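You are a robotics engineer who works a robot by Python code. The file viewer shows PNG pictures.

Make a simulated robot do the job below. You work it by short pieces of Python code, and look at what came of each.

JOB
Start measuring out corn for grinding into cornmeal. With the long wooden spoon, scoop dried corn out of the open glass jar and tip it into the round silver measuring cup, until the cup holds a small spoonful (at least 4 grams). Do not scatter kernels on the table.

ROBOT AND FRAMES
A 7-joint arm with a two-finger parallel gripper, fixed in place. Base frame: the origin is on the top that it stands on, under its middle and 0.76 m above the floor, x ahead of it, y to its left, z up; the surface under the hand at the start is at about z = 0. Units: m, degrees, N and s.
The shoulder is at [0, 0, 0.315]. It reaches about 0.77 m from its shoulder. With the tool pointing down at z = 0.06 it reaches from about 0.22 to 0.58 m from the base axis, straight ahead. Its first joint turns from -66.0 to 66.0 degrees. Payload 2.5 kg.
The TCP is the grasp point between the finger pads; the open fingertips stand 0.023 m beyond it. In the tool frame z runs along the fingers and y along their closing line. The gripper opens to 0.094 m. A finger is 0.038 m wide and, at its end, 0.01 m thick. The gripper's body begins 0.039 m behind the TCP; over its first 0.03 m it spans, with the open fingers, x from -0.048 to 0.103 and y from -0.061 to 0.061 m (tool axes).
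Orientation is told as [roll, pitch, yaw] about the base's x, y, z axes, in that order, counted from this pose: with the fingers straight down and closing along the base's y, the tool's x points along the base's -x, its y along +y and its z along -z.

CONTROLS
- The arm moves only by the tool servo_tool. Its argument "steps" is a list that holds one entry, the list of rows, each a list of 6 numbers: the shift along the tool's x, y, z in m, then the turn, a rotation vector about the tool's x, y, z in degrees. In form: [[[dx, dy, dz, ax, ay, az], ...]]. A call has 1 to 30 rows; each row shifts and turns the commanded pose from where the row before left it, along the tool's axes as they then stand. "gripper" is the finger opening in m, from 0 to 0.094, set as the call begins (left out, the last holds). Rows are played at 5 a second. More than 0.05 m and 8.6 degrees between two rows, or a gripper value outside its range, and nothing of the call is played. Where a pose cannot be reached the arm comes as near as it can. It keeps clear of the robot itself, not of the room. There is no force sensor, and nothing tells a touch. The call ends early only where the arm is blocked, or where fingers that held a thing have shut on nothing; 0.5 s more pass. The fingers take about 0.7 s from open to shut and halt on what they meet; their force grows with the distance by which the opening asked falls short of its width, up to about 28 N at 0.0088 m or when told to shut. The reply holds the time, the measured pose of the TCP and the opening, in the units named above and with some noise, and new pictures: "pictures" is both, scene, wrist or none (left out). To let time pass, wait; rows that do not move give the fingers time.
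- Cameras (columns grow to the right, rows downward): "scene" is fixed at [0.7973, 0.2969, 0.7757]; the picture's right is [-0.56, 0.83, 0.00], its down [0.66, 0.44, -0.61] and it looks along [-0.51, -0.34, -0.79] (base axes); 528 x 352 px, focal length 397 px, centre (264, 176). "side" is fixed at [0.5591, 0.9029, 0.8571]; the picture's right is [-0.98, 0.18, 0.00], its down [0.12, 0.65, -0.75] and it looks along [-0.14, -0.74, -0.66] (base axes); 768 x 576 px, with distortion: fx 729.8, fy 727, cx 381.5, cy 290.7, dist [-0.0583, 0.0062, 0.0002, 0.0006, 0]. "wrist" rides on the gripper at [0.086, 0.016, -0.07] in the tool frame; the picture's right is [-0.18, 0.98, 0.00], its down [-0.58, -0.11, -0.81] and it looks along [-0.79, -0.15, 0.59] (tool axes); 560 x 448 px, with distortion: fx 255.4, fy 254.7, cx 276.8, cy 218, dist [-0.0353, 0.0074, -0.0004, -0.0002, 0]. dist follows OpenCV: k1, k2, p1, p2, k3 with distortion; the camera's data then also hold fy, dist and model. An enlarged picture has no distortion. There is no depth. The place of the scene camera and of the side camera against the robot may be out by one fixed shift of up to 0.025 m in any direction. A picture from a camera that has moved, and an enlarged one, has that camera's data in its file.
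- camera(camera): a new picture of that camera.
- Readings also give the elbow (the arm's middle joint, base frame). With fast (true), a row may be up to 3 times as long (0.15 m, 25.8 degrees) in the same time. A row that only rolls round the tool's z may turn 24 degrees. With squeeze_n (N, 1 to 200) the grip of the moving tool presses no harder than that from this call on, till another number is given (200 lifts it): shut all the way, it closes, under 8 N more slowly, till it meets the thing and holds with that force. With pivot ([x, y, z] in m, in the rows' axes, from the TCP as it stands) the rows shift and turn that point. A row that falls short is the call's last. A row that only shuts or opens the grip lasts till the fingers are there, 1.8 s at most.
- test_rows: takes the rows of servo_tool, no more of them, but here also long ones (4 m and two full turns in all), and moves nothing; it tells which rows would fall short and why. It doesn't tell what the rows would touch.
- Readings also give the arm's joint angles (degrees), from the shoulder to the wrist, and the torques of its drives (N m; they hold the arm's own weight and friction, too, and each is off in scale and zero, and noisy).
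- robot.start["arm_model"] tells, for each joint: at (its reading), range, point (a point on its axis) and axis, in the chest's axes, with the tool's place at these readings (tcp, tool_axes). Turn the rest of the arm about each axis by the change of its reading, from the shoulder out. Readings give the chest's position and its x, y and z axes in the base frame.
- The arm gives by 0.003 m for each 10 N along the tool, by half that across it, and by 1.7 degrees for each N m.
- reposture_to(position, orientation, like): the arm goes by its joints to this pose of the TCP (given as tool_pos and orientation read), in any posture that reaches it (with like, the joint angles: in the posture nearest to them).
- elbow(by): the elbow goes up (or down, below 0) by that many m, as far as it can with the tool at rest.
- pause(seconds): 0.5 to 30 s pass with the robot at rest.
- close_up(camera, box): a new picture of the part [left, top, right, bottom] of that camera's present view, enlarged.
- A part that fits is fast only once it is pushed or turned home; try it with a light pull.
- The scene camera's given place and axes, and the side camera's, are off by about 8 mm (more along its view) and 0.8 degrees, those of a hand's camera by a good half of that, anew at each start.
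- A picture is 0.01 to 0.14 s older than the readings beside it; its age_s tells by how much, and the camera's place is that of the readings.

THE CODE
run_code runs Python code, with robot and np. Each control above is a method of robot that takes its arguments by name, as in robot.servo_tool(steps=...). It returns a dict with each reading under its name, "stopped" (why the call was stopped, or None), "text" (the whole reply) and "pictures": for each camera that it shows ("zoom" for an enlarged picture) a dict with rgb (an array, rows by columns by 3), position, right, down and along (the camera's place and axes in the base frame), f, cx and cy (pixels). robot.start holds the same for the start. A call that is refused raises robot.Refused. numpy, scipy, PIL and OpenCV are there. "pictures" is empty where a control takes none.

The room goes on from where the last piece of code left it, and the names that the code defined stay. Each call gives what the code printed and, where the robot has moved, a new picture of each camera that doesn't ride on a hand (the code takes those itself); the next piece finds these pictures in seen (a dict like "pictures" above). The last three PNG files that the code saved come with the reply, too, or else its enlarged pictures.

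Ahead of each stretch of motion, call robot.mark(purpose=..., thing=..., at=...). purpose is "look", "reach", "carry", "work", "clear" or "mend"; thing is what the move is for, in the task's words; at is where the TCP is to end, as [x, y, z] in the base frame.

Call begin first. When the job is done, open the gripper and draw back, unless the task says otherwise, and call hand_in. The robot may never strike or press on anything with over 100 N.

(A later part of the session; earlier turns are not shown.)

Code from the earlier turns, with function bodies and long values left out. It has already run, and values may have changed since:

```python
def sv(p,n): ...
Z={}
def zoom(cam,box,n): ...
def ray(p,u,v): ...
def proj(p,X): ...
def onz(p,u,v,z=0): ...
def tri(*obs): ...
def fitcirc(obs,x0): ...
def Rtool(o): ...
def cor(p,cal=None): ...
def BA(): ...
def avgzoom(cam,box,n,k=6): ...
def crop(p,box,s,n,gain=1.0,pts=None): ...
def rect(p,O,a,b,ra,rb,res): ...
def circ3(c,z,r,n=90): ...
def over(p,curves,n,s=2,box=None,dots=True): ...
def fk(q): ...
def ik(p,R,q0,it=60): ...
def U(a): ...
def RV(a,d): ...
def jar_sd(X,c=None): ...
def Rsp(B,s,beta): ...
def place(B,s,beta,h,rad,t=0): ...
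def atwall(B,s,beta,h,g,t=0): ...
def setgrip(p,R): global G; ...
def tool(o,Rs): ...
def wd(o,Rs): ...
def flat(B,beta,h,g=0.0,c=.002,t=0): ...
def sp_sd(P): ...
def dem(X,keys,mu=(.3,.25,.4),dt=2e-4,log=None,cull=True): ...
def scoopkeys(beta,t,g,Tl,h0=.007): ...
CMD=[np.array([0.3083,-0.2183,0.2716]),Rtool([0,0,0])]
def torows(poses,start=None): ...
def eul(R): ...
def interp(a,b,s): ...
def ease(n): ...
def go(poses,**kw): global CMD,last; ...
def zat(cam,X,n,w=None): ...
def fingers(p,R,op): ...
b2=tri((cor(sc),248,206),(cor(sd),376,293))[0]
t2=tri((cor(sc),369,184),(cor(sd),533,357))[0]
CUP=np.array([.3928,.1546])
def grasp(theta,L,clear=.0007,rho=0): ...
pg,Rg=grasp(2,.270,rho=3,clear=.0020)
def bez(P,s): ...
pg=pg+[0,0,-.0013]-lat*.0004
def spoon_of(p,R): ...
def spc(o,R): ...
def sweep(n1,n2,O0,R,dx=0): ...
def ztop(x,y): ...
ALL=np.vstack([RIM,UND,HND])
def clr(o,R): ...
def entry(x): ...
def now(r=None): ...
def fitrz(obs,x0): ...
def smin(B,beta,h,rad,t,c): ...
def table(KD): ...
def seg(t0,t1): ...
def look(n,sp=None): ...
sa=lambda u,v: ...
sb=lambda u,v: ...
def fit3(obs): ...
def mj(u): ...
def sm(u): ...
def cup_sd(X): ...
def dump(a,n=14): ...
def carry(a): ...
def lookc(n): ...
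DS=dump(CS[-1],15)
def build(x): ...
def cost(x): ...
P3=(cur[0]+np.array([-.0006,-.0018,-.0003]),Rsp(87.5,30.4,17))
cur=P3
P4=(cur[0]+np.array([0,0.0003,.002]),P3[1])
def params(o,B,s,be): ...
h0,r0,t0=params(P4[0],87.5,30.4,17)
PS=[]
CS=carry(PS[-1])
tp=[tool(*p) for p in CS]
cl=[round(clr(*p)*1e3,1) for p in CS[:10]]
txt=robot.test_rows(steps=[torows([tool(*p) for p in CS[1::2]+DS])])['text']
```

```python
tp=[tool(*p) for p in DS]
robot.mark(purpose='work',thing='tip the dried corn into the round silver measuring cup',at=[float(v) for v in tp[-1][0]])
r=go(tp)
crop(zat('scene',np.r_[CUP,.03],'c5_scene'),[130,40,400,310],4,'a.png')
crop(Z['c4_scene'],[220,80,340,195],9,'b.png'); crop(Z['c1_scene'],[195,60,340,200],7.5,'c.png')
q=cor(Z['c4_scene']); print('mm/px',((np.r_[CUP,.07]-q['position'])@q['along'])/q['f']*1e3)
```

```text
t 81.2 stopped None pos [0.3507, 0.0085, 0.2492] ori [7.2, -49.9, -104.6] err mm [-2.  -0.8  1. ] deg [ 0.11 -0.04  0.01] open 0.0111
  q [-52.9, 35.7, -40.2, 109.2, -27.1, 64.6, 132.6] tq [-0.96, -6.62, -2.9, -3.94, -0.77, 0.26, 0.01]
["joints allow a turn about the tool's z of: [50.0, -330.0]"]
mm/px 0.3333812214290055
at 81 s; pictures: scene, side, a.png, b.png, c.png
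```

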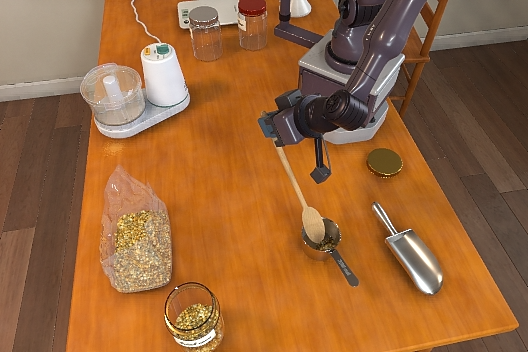

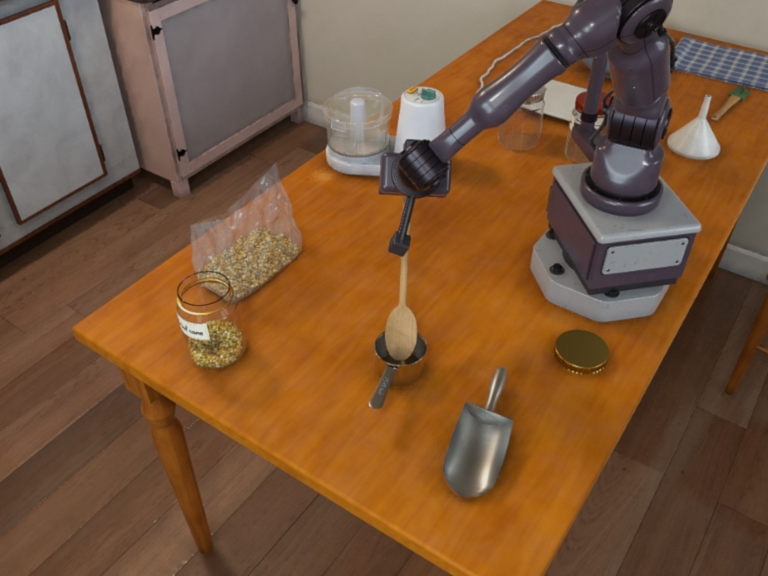

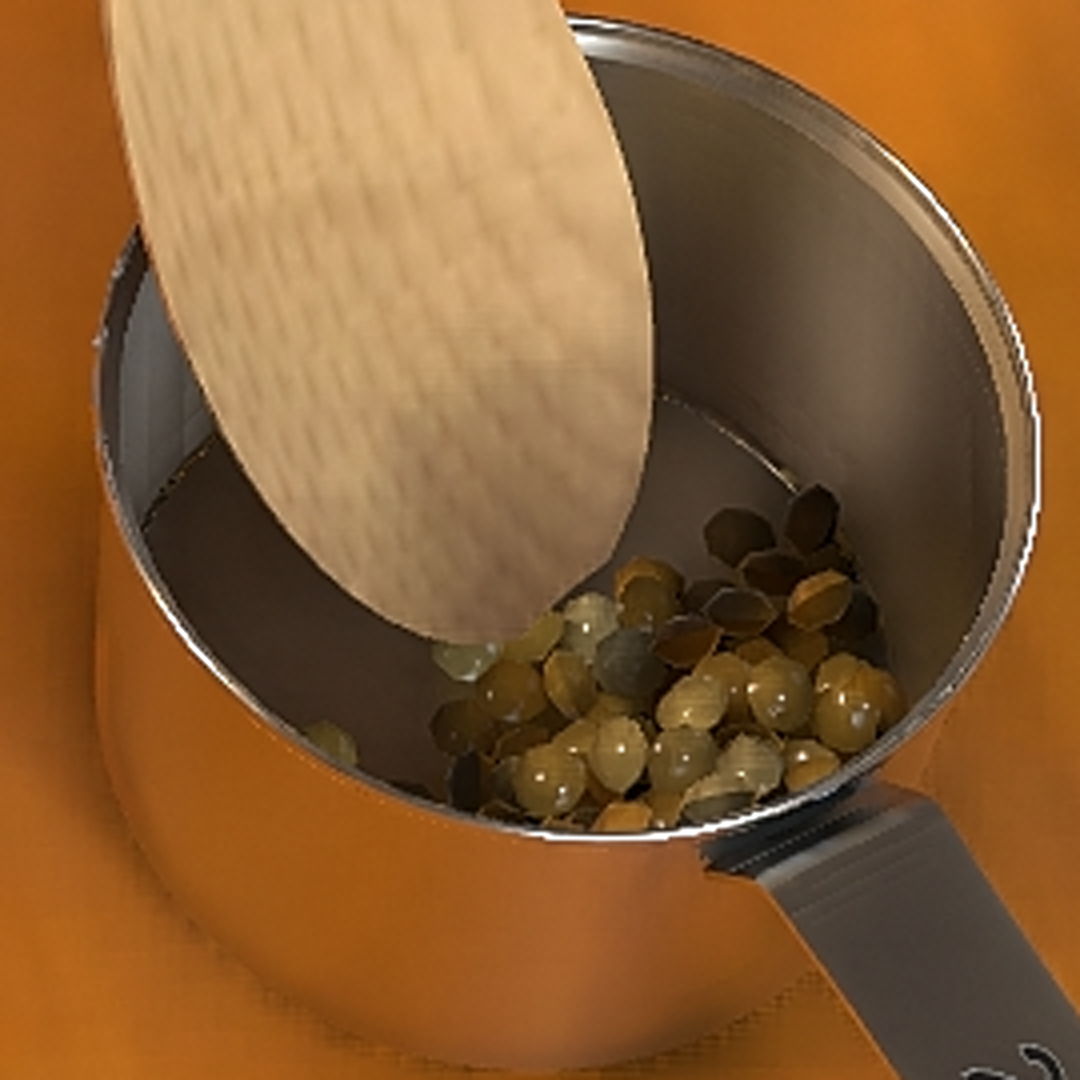

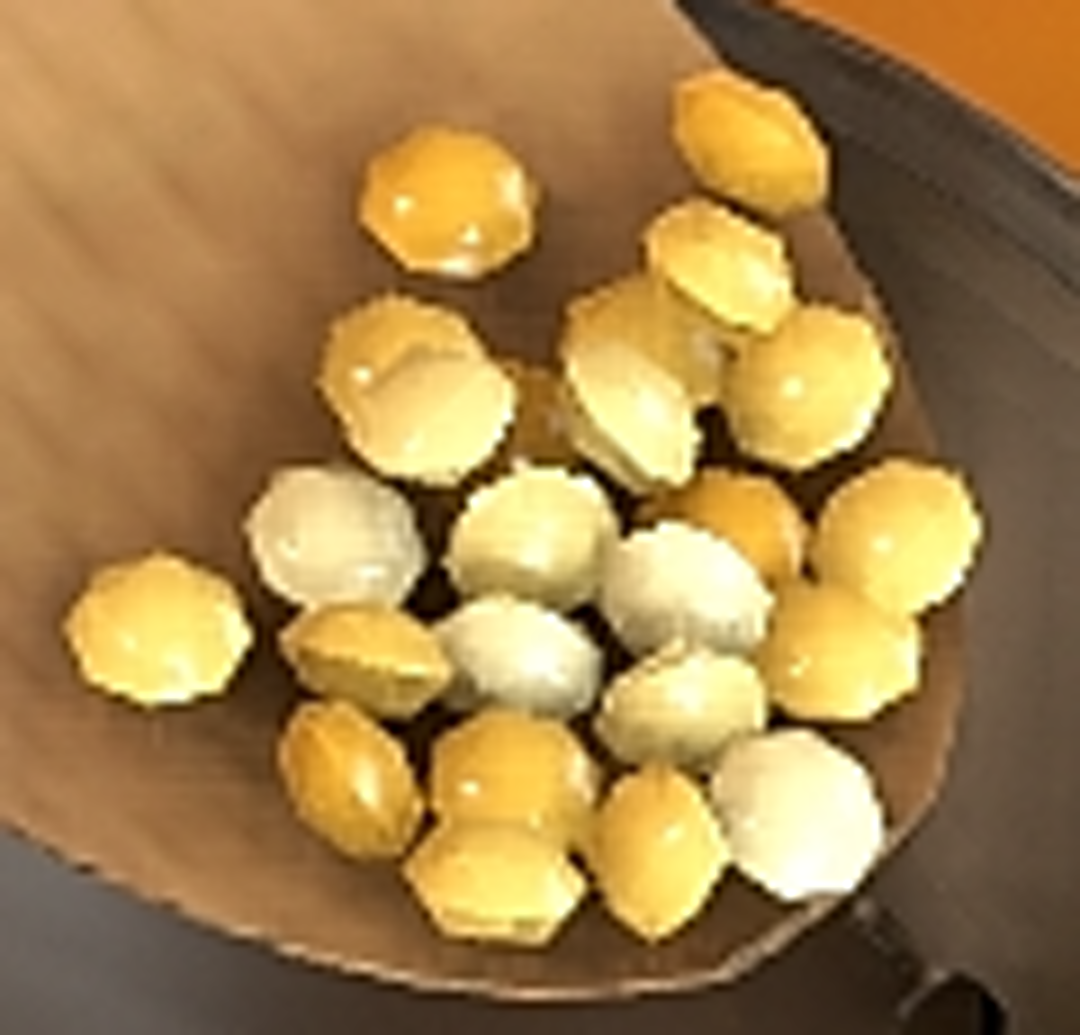

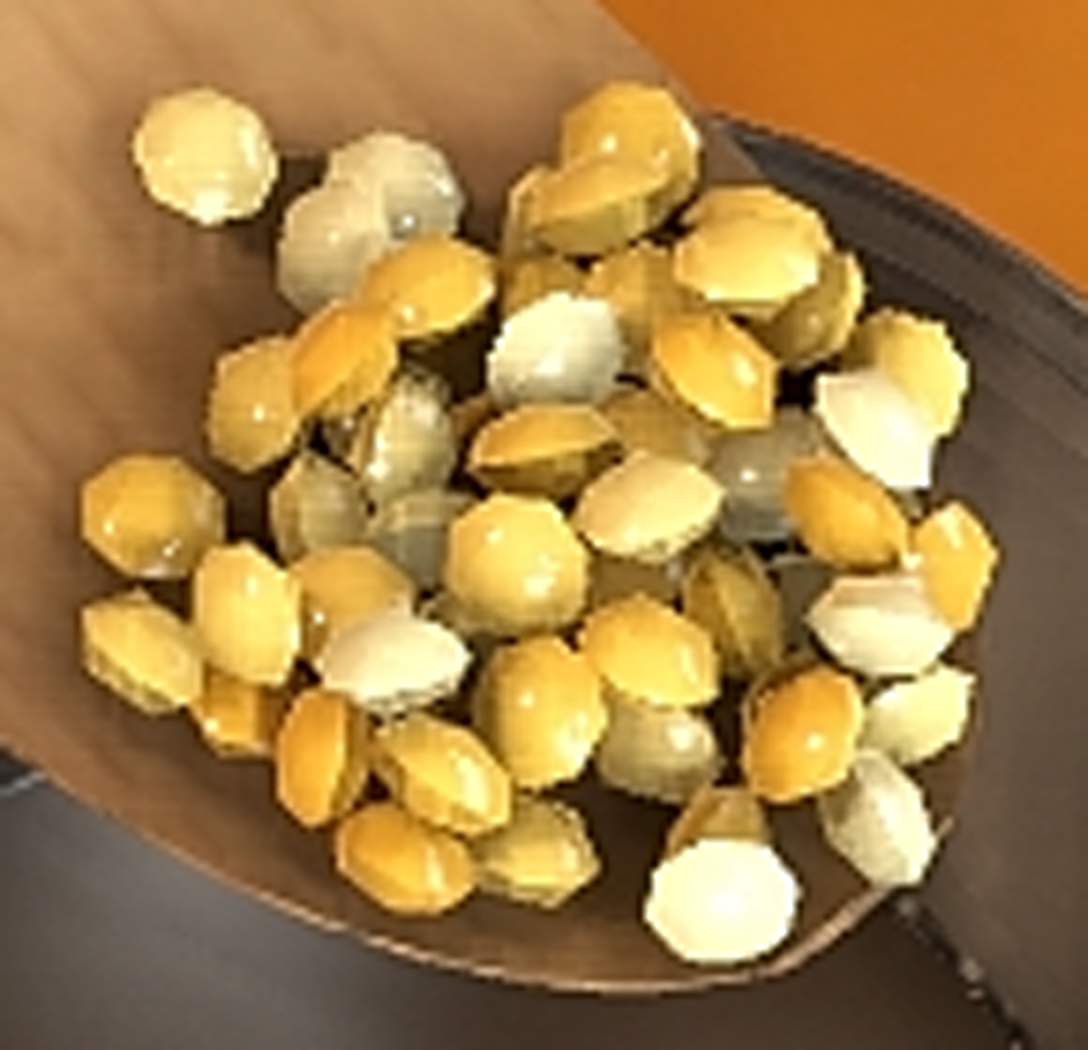

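```python
a=DS[-1]; Tp=(pg+[0,0,.0004],Rg); T=spoon_of(*Tp); ps=[]
e=ease(24)[:-1]
for s in e/e[-1]:
    o=bez([a[0],a[0]+[-.002,-.008,.07],a[0]+[-.01,-.01,.10],T[0]+[.01,-.02,.11],T[0]+[0,0,.06],T[0]+[0,0,.025],T[0]],s); ps.append((o,interp(a,T,sm((s-.03)/.85))[1]))
tp=[tool(*p) for p in ps]; rows=np.array(torows(tp))
for (o,R),(p,_) in zip(ps,tp): print(o,p,round(cup_sd(ALL@R.T+o)*1e3))
print(np.linalg.norm(rows[:,:3],axis=1).max(),np.linalg.norm(rows[:,3:],axis=1).max())
txt=robot.test_rows(steps=[rows.tolist()])['text']; print(txt)
if txt=='every row is in reach' and min(cup_sd(ALL@R.T+o) for o,R in ps)>.008:
    robot.mark(purpose='carry',thing='long wooden spoon back to its place on the table',at=[float(v) for v in Tp[0]])
    r=go(tp,pictures='wrist'); Z['w11']=dict(r['pictures']['wrist'],cam='wrist'); crop(Z['w11'],[130,0,410,280],3,'a.png'); sv(zat('side',(t2+b2)/2,'put_side',210),'b.png')
```

```text
[0.394  0.1592 0.0298] [0.3526 0.0091 0.25  ] 10
[0.3938 0.1586 0.035 ] [0.3525 0.0085 0.2552] 12
[0.3933 0.1577 0.0432] [0.352  0.0076 0.2633] 16
[0.392  0.1566 0.0536] [0.3518 0.0052 0.2731] 20
[0.3889 0.1555 0.0652] [0.3521 0.0005 0.2828] 26
[0.3828 0.1546 0.077 ] [ 0.3527 -0.0072  0.2906] 31
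[0.3723 0.1541 0.0878] [ 0.3533 -0.0179  0.2946] 36
[0.3567 0.1543 0.0966] [ 0.3537 -0.0306  0.2929] 42
[0.3361 0.1552 0.1024] [ 0.3542 -0.0436  0.2837] 48
[0.3115 0.1571 0.1046] [ 0.3553 -0.0543  0.2663] 58
[0.2852 0.1597 0.1031] [ 0.3575 -0.0604  0.2411] 69
[0.2596 0.1629 0.0979] [ 0.3611 -0.0605  0.2098] 78
[0.237  0.1664 0.0898] [ 0.3658 -0.0546  0.1754] 85
[0.219  0.1698 0.0795] [ 0.371  -0.0443  0.141 ] 89
[0.2061 0.1728 0.0681] [ 0.3761 -0.0324  0.1097] 91
[0.1978 0.1752 0.0566] [ 0.3804 -0.0214  0.0835] 84
[0.1931 0.1769 0.0458] [ 0.3834 -0.0134  0.0634] 80
[0.1908 0.1779 0.0362] [ 0.3845 -0.0093  0.0496] 78
[0.1898 0.1785 0.0282] [ 0.3839 -0.0084  0.0411] 78
[0.1895 0.1787 0.0218] [ 0.3836 -0.0081  0.0348] 79
[0.1895 0.1788 0.0171] [ 0.3835 -0.0081  0.03  ] 79
[0.1895 0.1788 0.0137] [ 0.3835 -0.008   0.0267] 79
[0.1895 0.1788 0.0118] [ 0.3835 -0.008   0.0247] 79
0.0362349491500157 8.888625768311687
every row is in reach
Traceback (most recent call last):
  File "code59", line 12, in <module>
    r=go(tp,pictures='wrist'); Z['w11']=dict(r['pictures']['wrist'],cam='wrist'); crop(Z['w11'],[130,0,410,280],3,'a.png'); sv(zat('side',(t2+b2)/2,'put_side',210),'b.png')
  File "code18", line 8, in go
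    r=robot.servo_tool(steps=[rows],**kw); last=r; CMD=[poses[-1][0].copy(),poses[-1][1].copy()]
Refused: row 12 steps farther than a row can; nothing moved
at 81 s; pictures: scene, side
```

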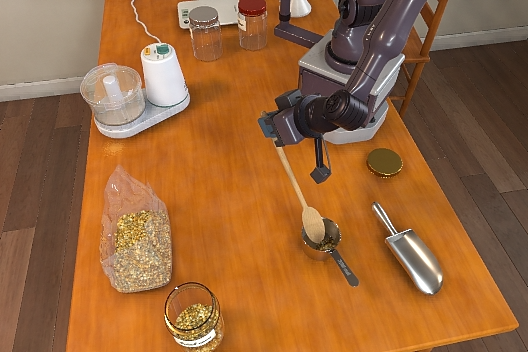

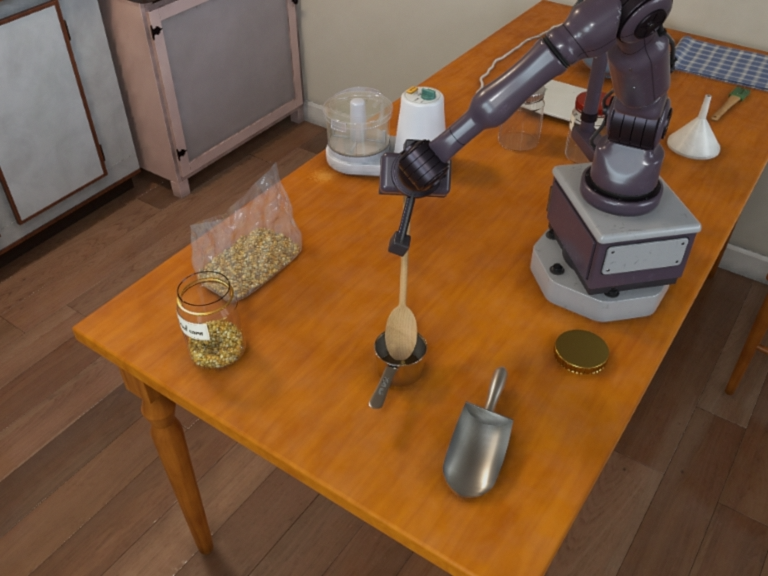

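```python
ps=[]; e=ease(27)[:-1]
for s in e/e[-1]:
    o=bez([a[0],a[0]+[-.002,-.008,.07],a[0]+[-.01,-.01,.10],T[0]+[.01,-.02,.11],T[0]+[0,0,.06],T[0]+[0,0,.025],T[0]],s); ps.append((o,interp(a,T,sm((s-.03)/.85))[1]))
tp=[tool(*p) for p in ps]
robot.mark(purpose='carry',thing='long wooden spoon back to its place on the table',at=[float(v) for v in Tp[0]])
r=go(tp,pictures='wrist'); Z['w11']=dict(r['pictures']['wrist'],cam='wrist'); crop(Z['w11'],[130,0,410,280],3,'a.png'); sv(zat('side',(t2+b2)/2,'put_side',210),'b.png')
```

```text
t 86.8 stopped None pos [0.3817, -0.0083, 0.0248] ori [2.8, 2.3, -43.7] err mm [-1.8 -0.3  0.1] deg [0.06 0.36 0.09] open 0.0111
  q [5.6, 53.9, 3.3, 107.2, 3.0, 19.0, 37.3] tq [-1.09, -8.49, 0.72, -3.35, -0.04, -0.35, 0.1]
["joints allow a turn about the tool's z of: [190.0, -270.0]"]
at 87 s; pictures: scene, side, a.png, b.png
```

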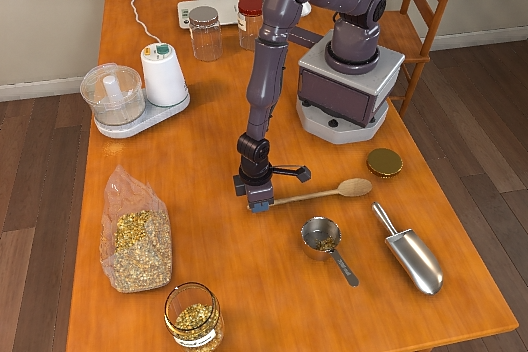

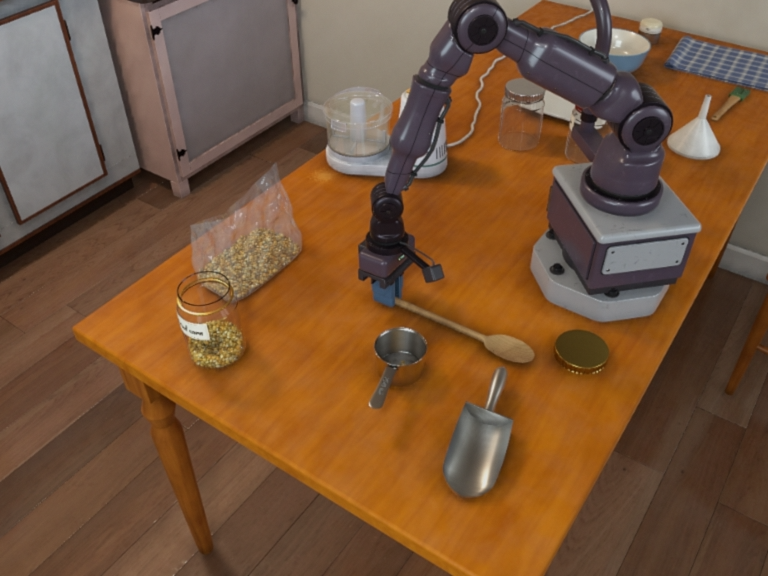

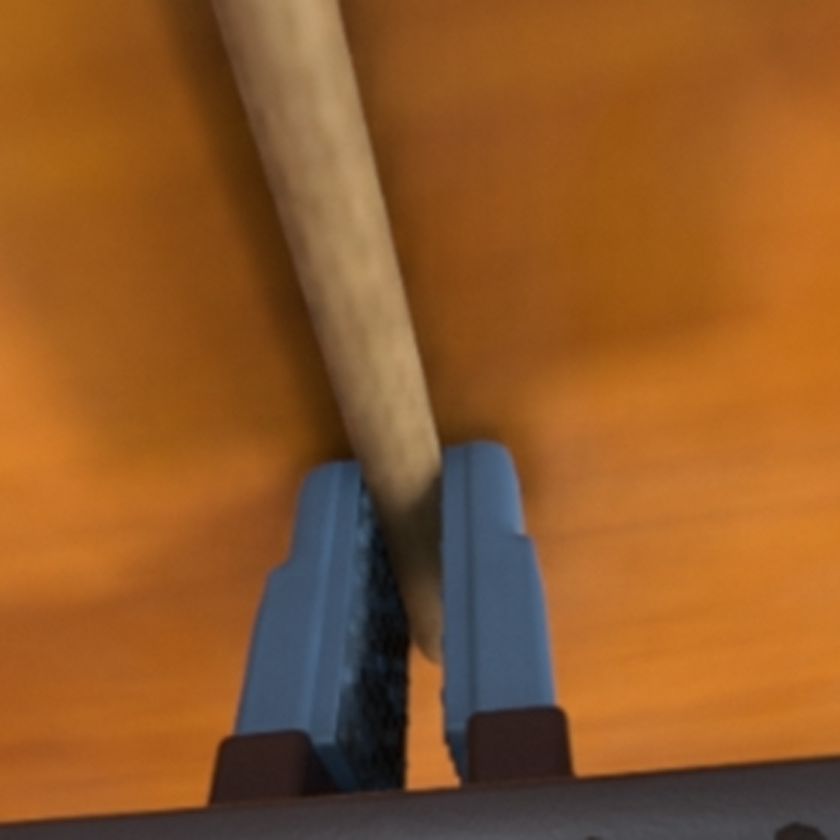

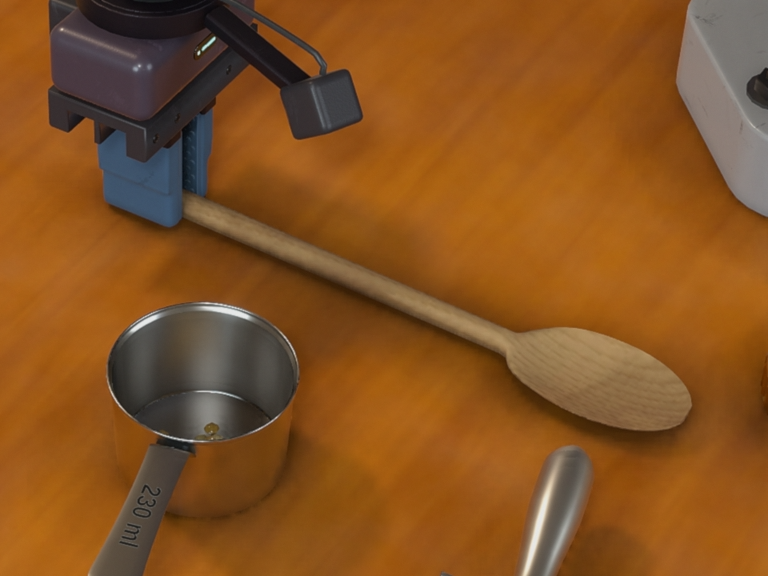

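```python
p0=CMD[0].copy(); end=p0+np.array([-.02,-.05,.19])
robot.mark(purpose='clear',thing='long wooden spoon',at=[float(v) for v in end])
up=-Rg[:,2]
r=go([(p0,Rg),(p0,Rg),(p0+up*.003,Rg),(p0+up*.015,Rg)],gripper=.027)
p1_=CMD[0].copy()
r=go([(bez([p1_,p1_+[0,0,.09],end],s),Rg) for s in ease(7)],gripper=.094)
crop(zat('scene',np.r_[CUP,.03],'c6_scene'),[130,40,400,310],3.5,'a.png')
sv(zat('side',np.array([.54,.11,0]),'fin1',330),'b.png')
crop(zat('scene',np.array([.53,.10,0]),'fin2',250),[0,0,528,352],2,'c.png')
```

```text
t 88.2 stopped None pos [0.3843, -0.0082, 0.0411] ori [3.2, 2.2, -43.7] err mm [0.9 0.8 1.4] deg [0.28 0.01 0.07] open 0.0272
  q [6.1, 51.2, 3.6, 108.4, 3.1, 20.1, 36.9] tq [-0.23, -8.68, 0.51, -3.38, -0.04, -0.14, 0.05]
["joints allow a turn about the tool's z of: [180.0, -270.0]"]
t 90.0 stopped None pos [0.3621, -0.0576, 0.2133] ori [3.0, 2.1, -43.7] err mm [-1.4  0.4 -1.4] deg [0.07 0.08 0.08] open 0.0937
  q [13.1, 22.5, 2.6, 113.8, 3.8, 44.0, 30.3] tq [-0.85, -7.06, -0.18, -4.99, -0.13, -0.15, 0.09]
["joints allow a turn about the tool's z of: [190.0, -240.0]"]
at 90 s; pictures: scene, side, a.png, b.png, c.png
```

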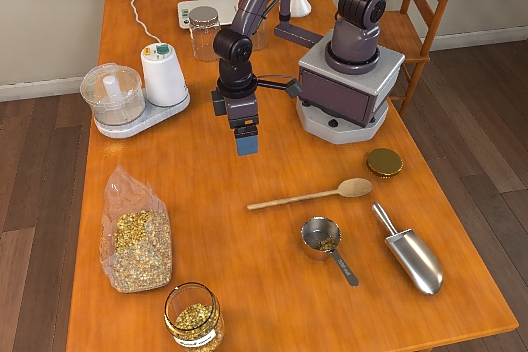

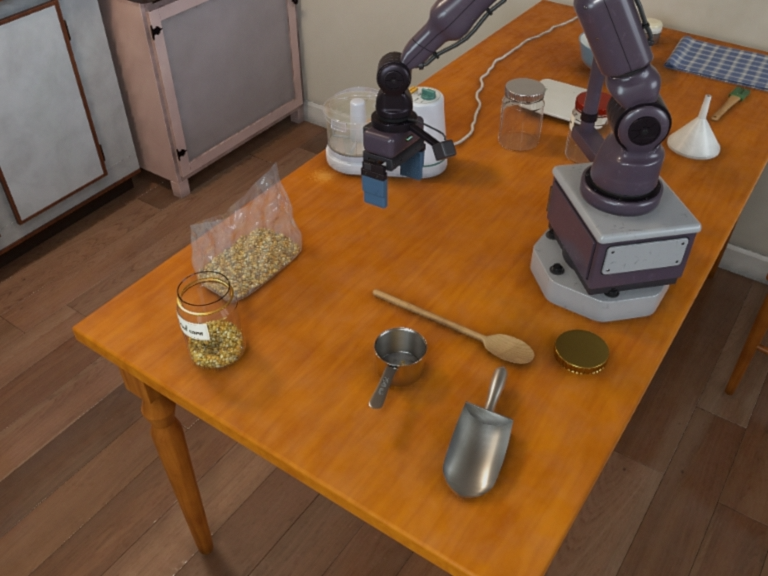

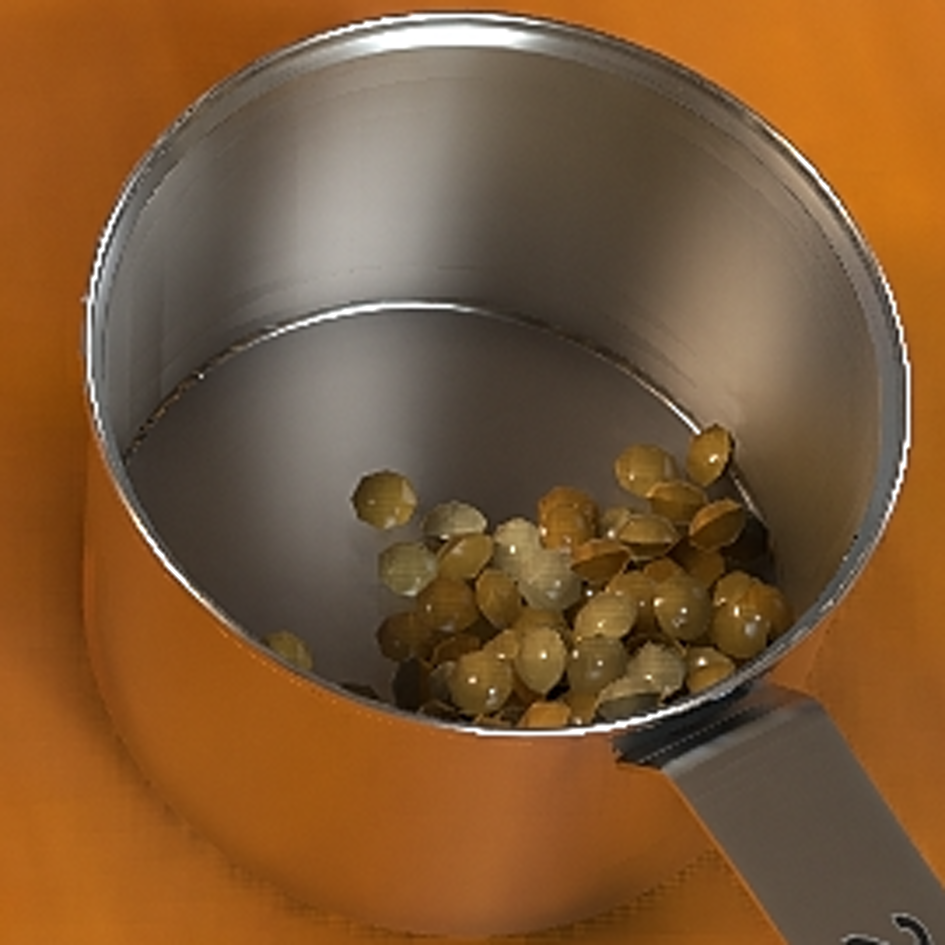

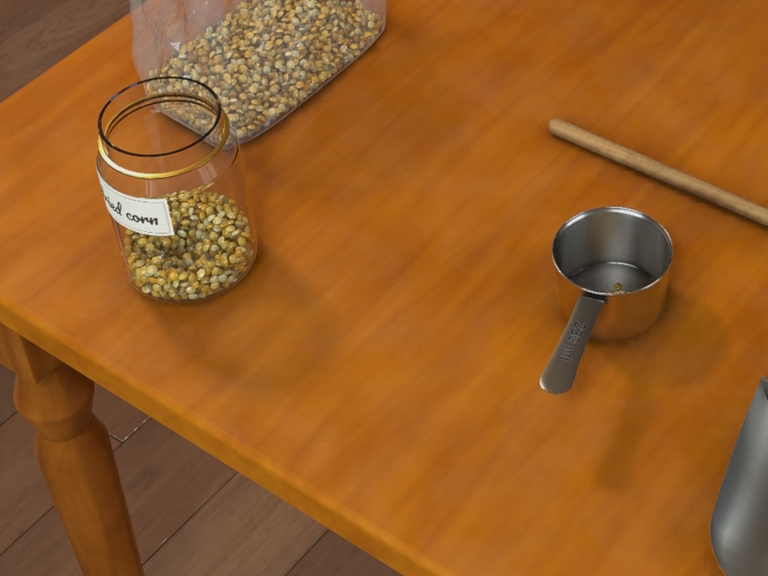

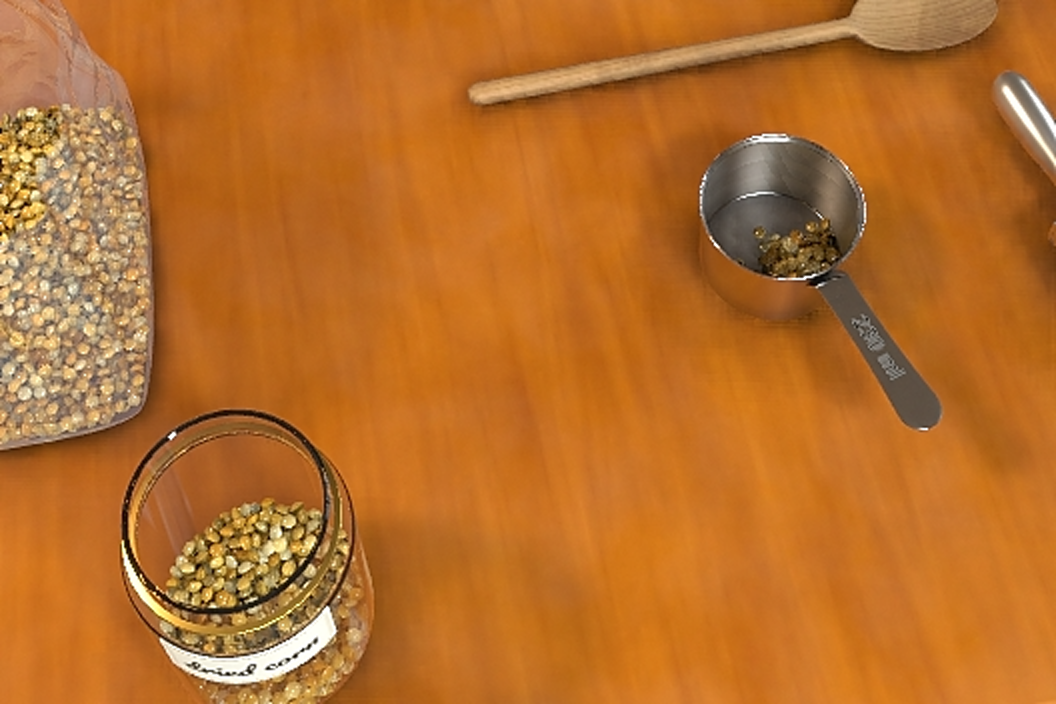

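Request:
hand_in()

```text
Handed in.
```

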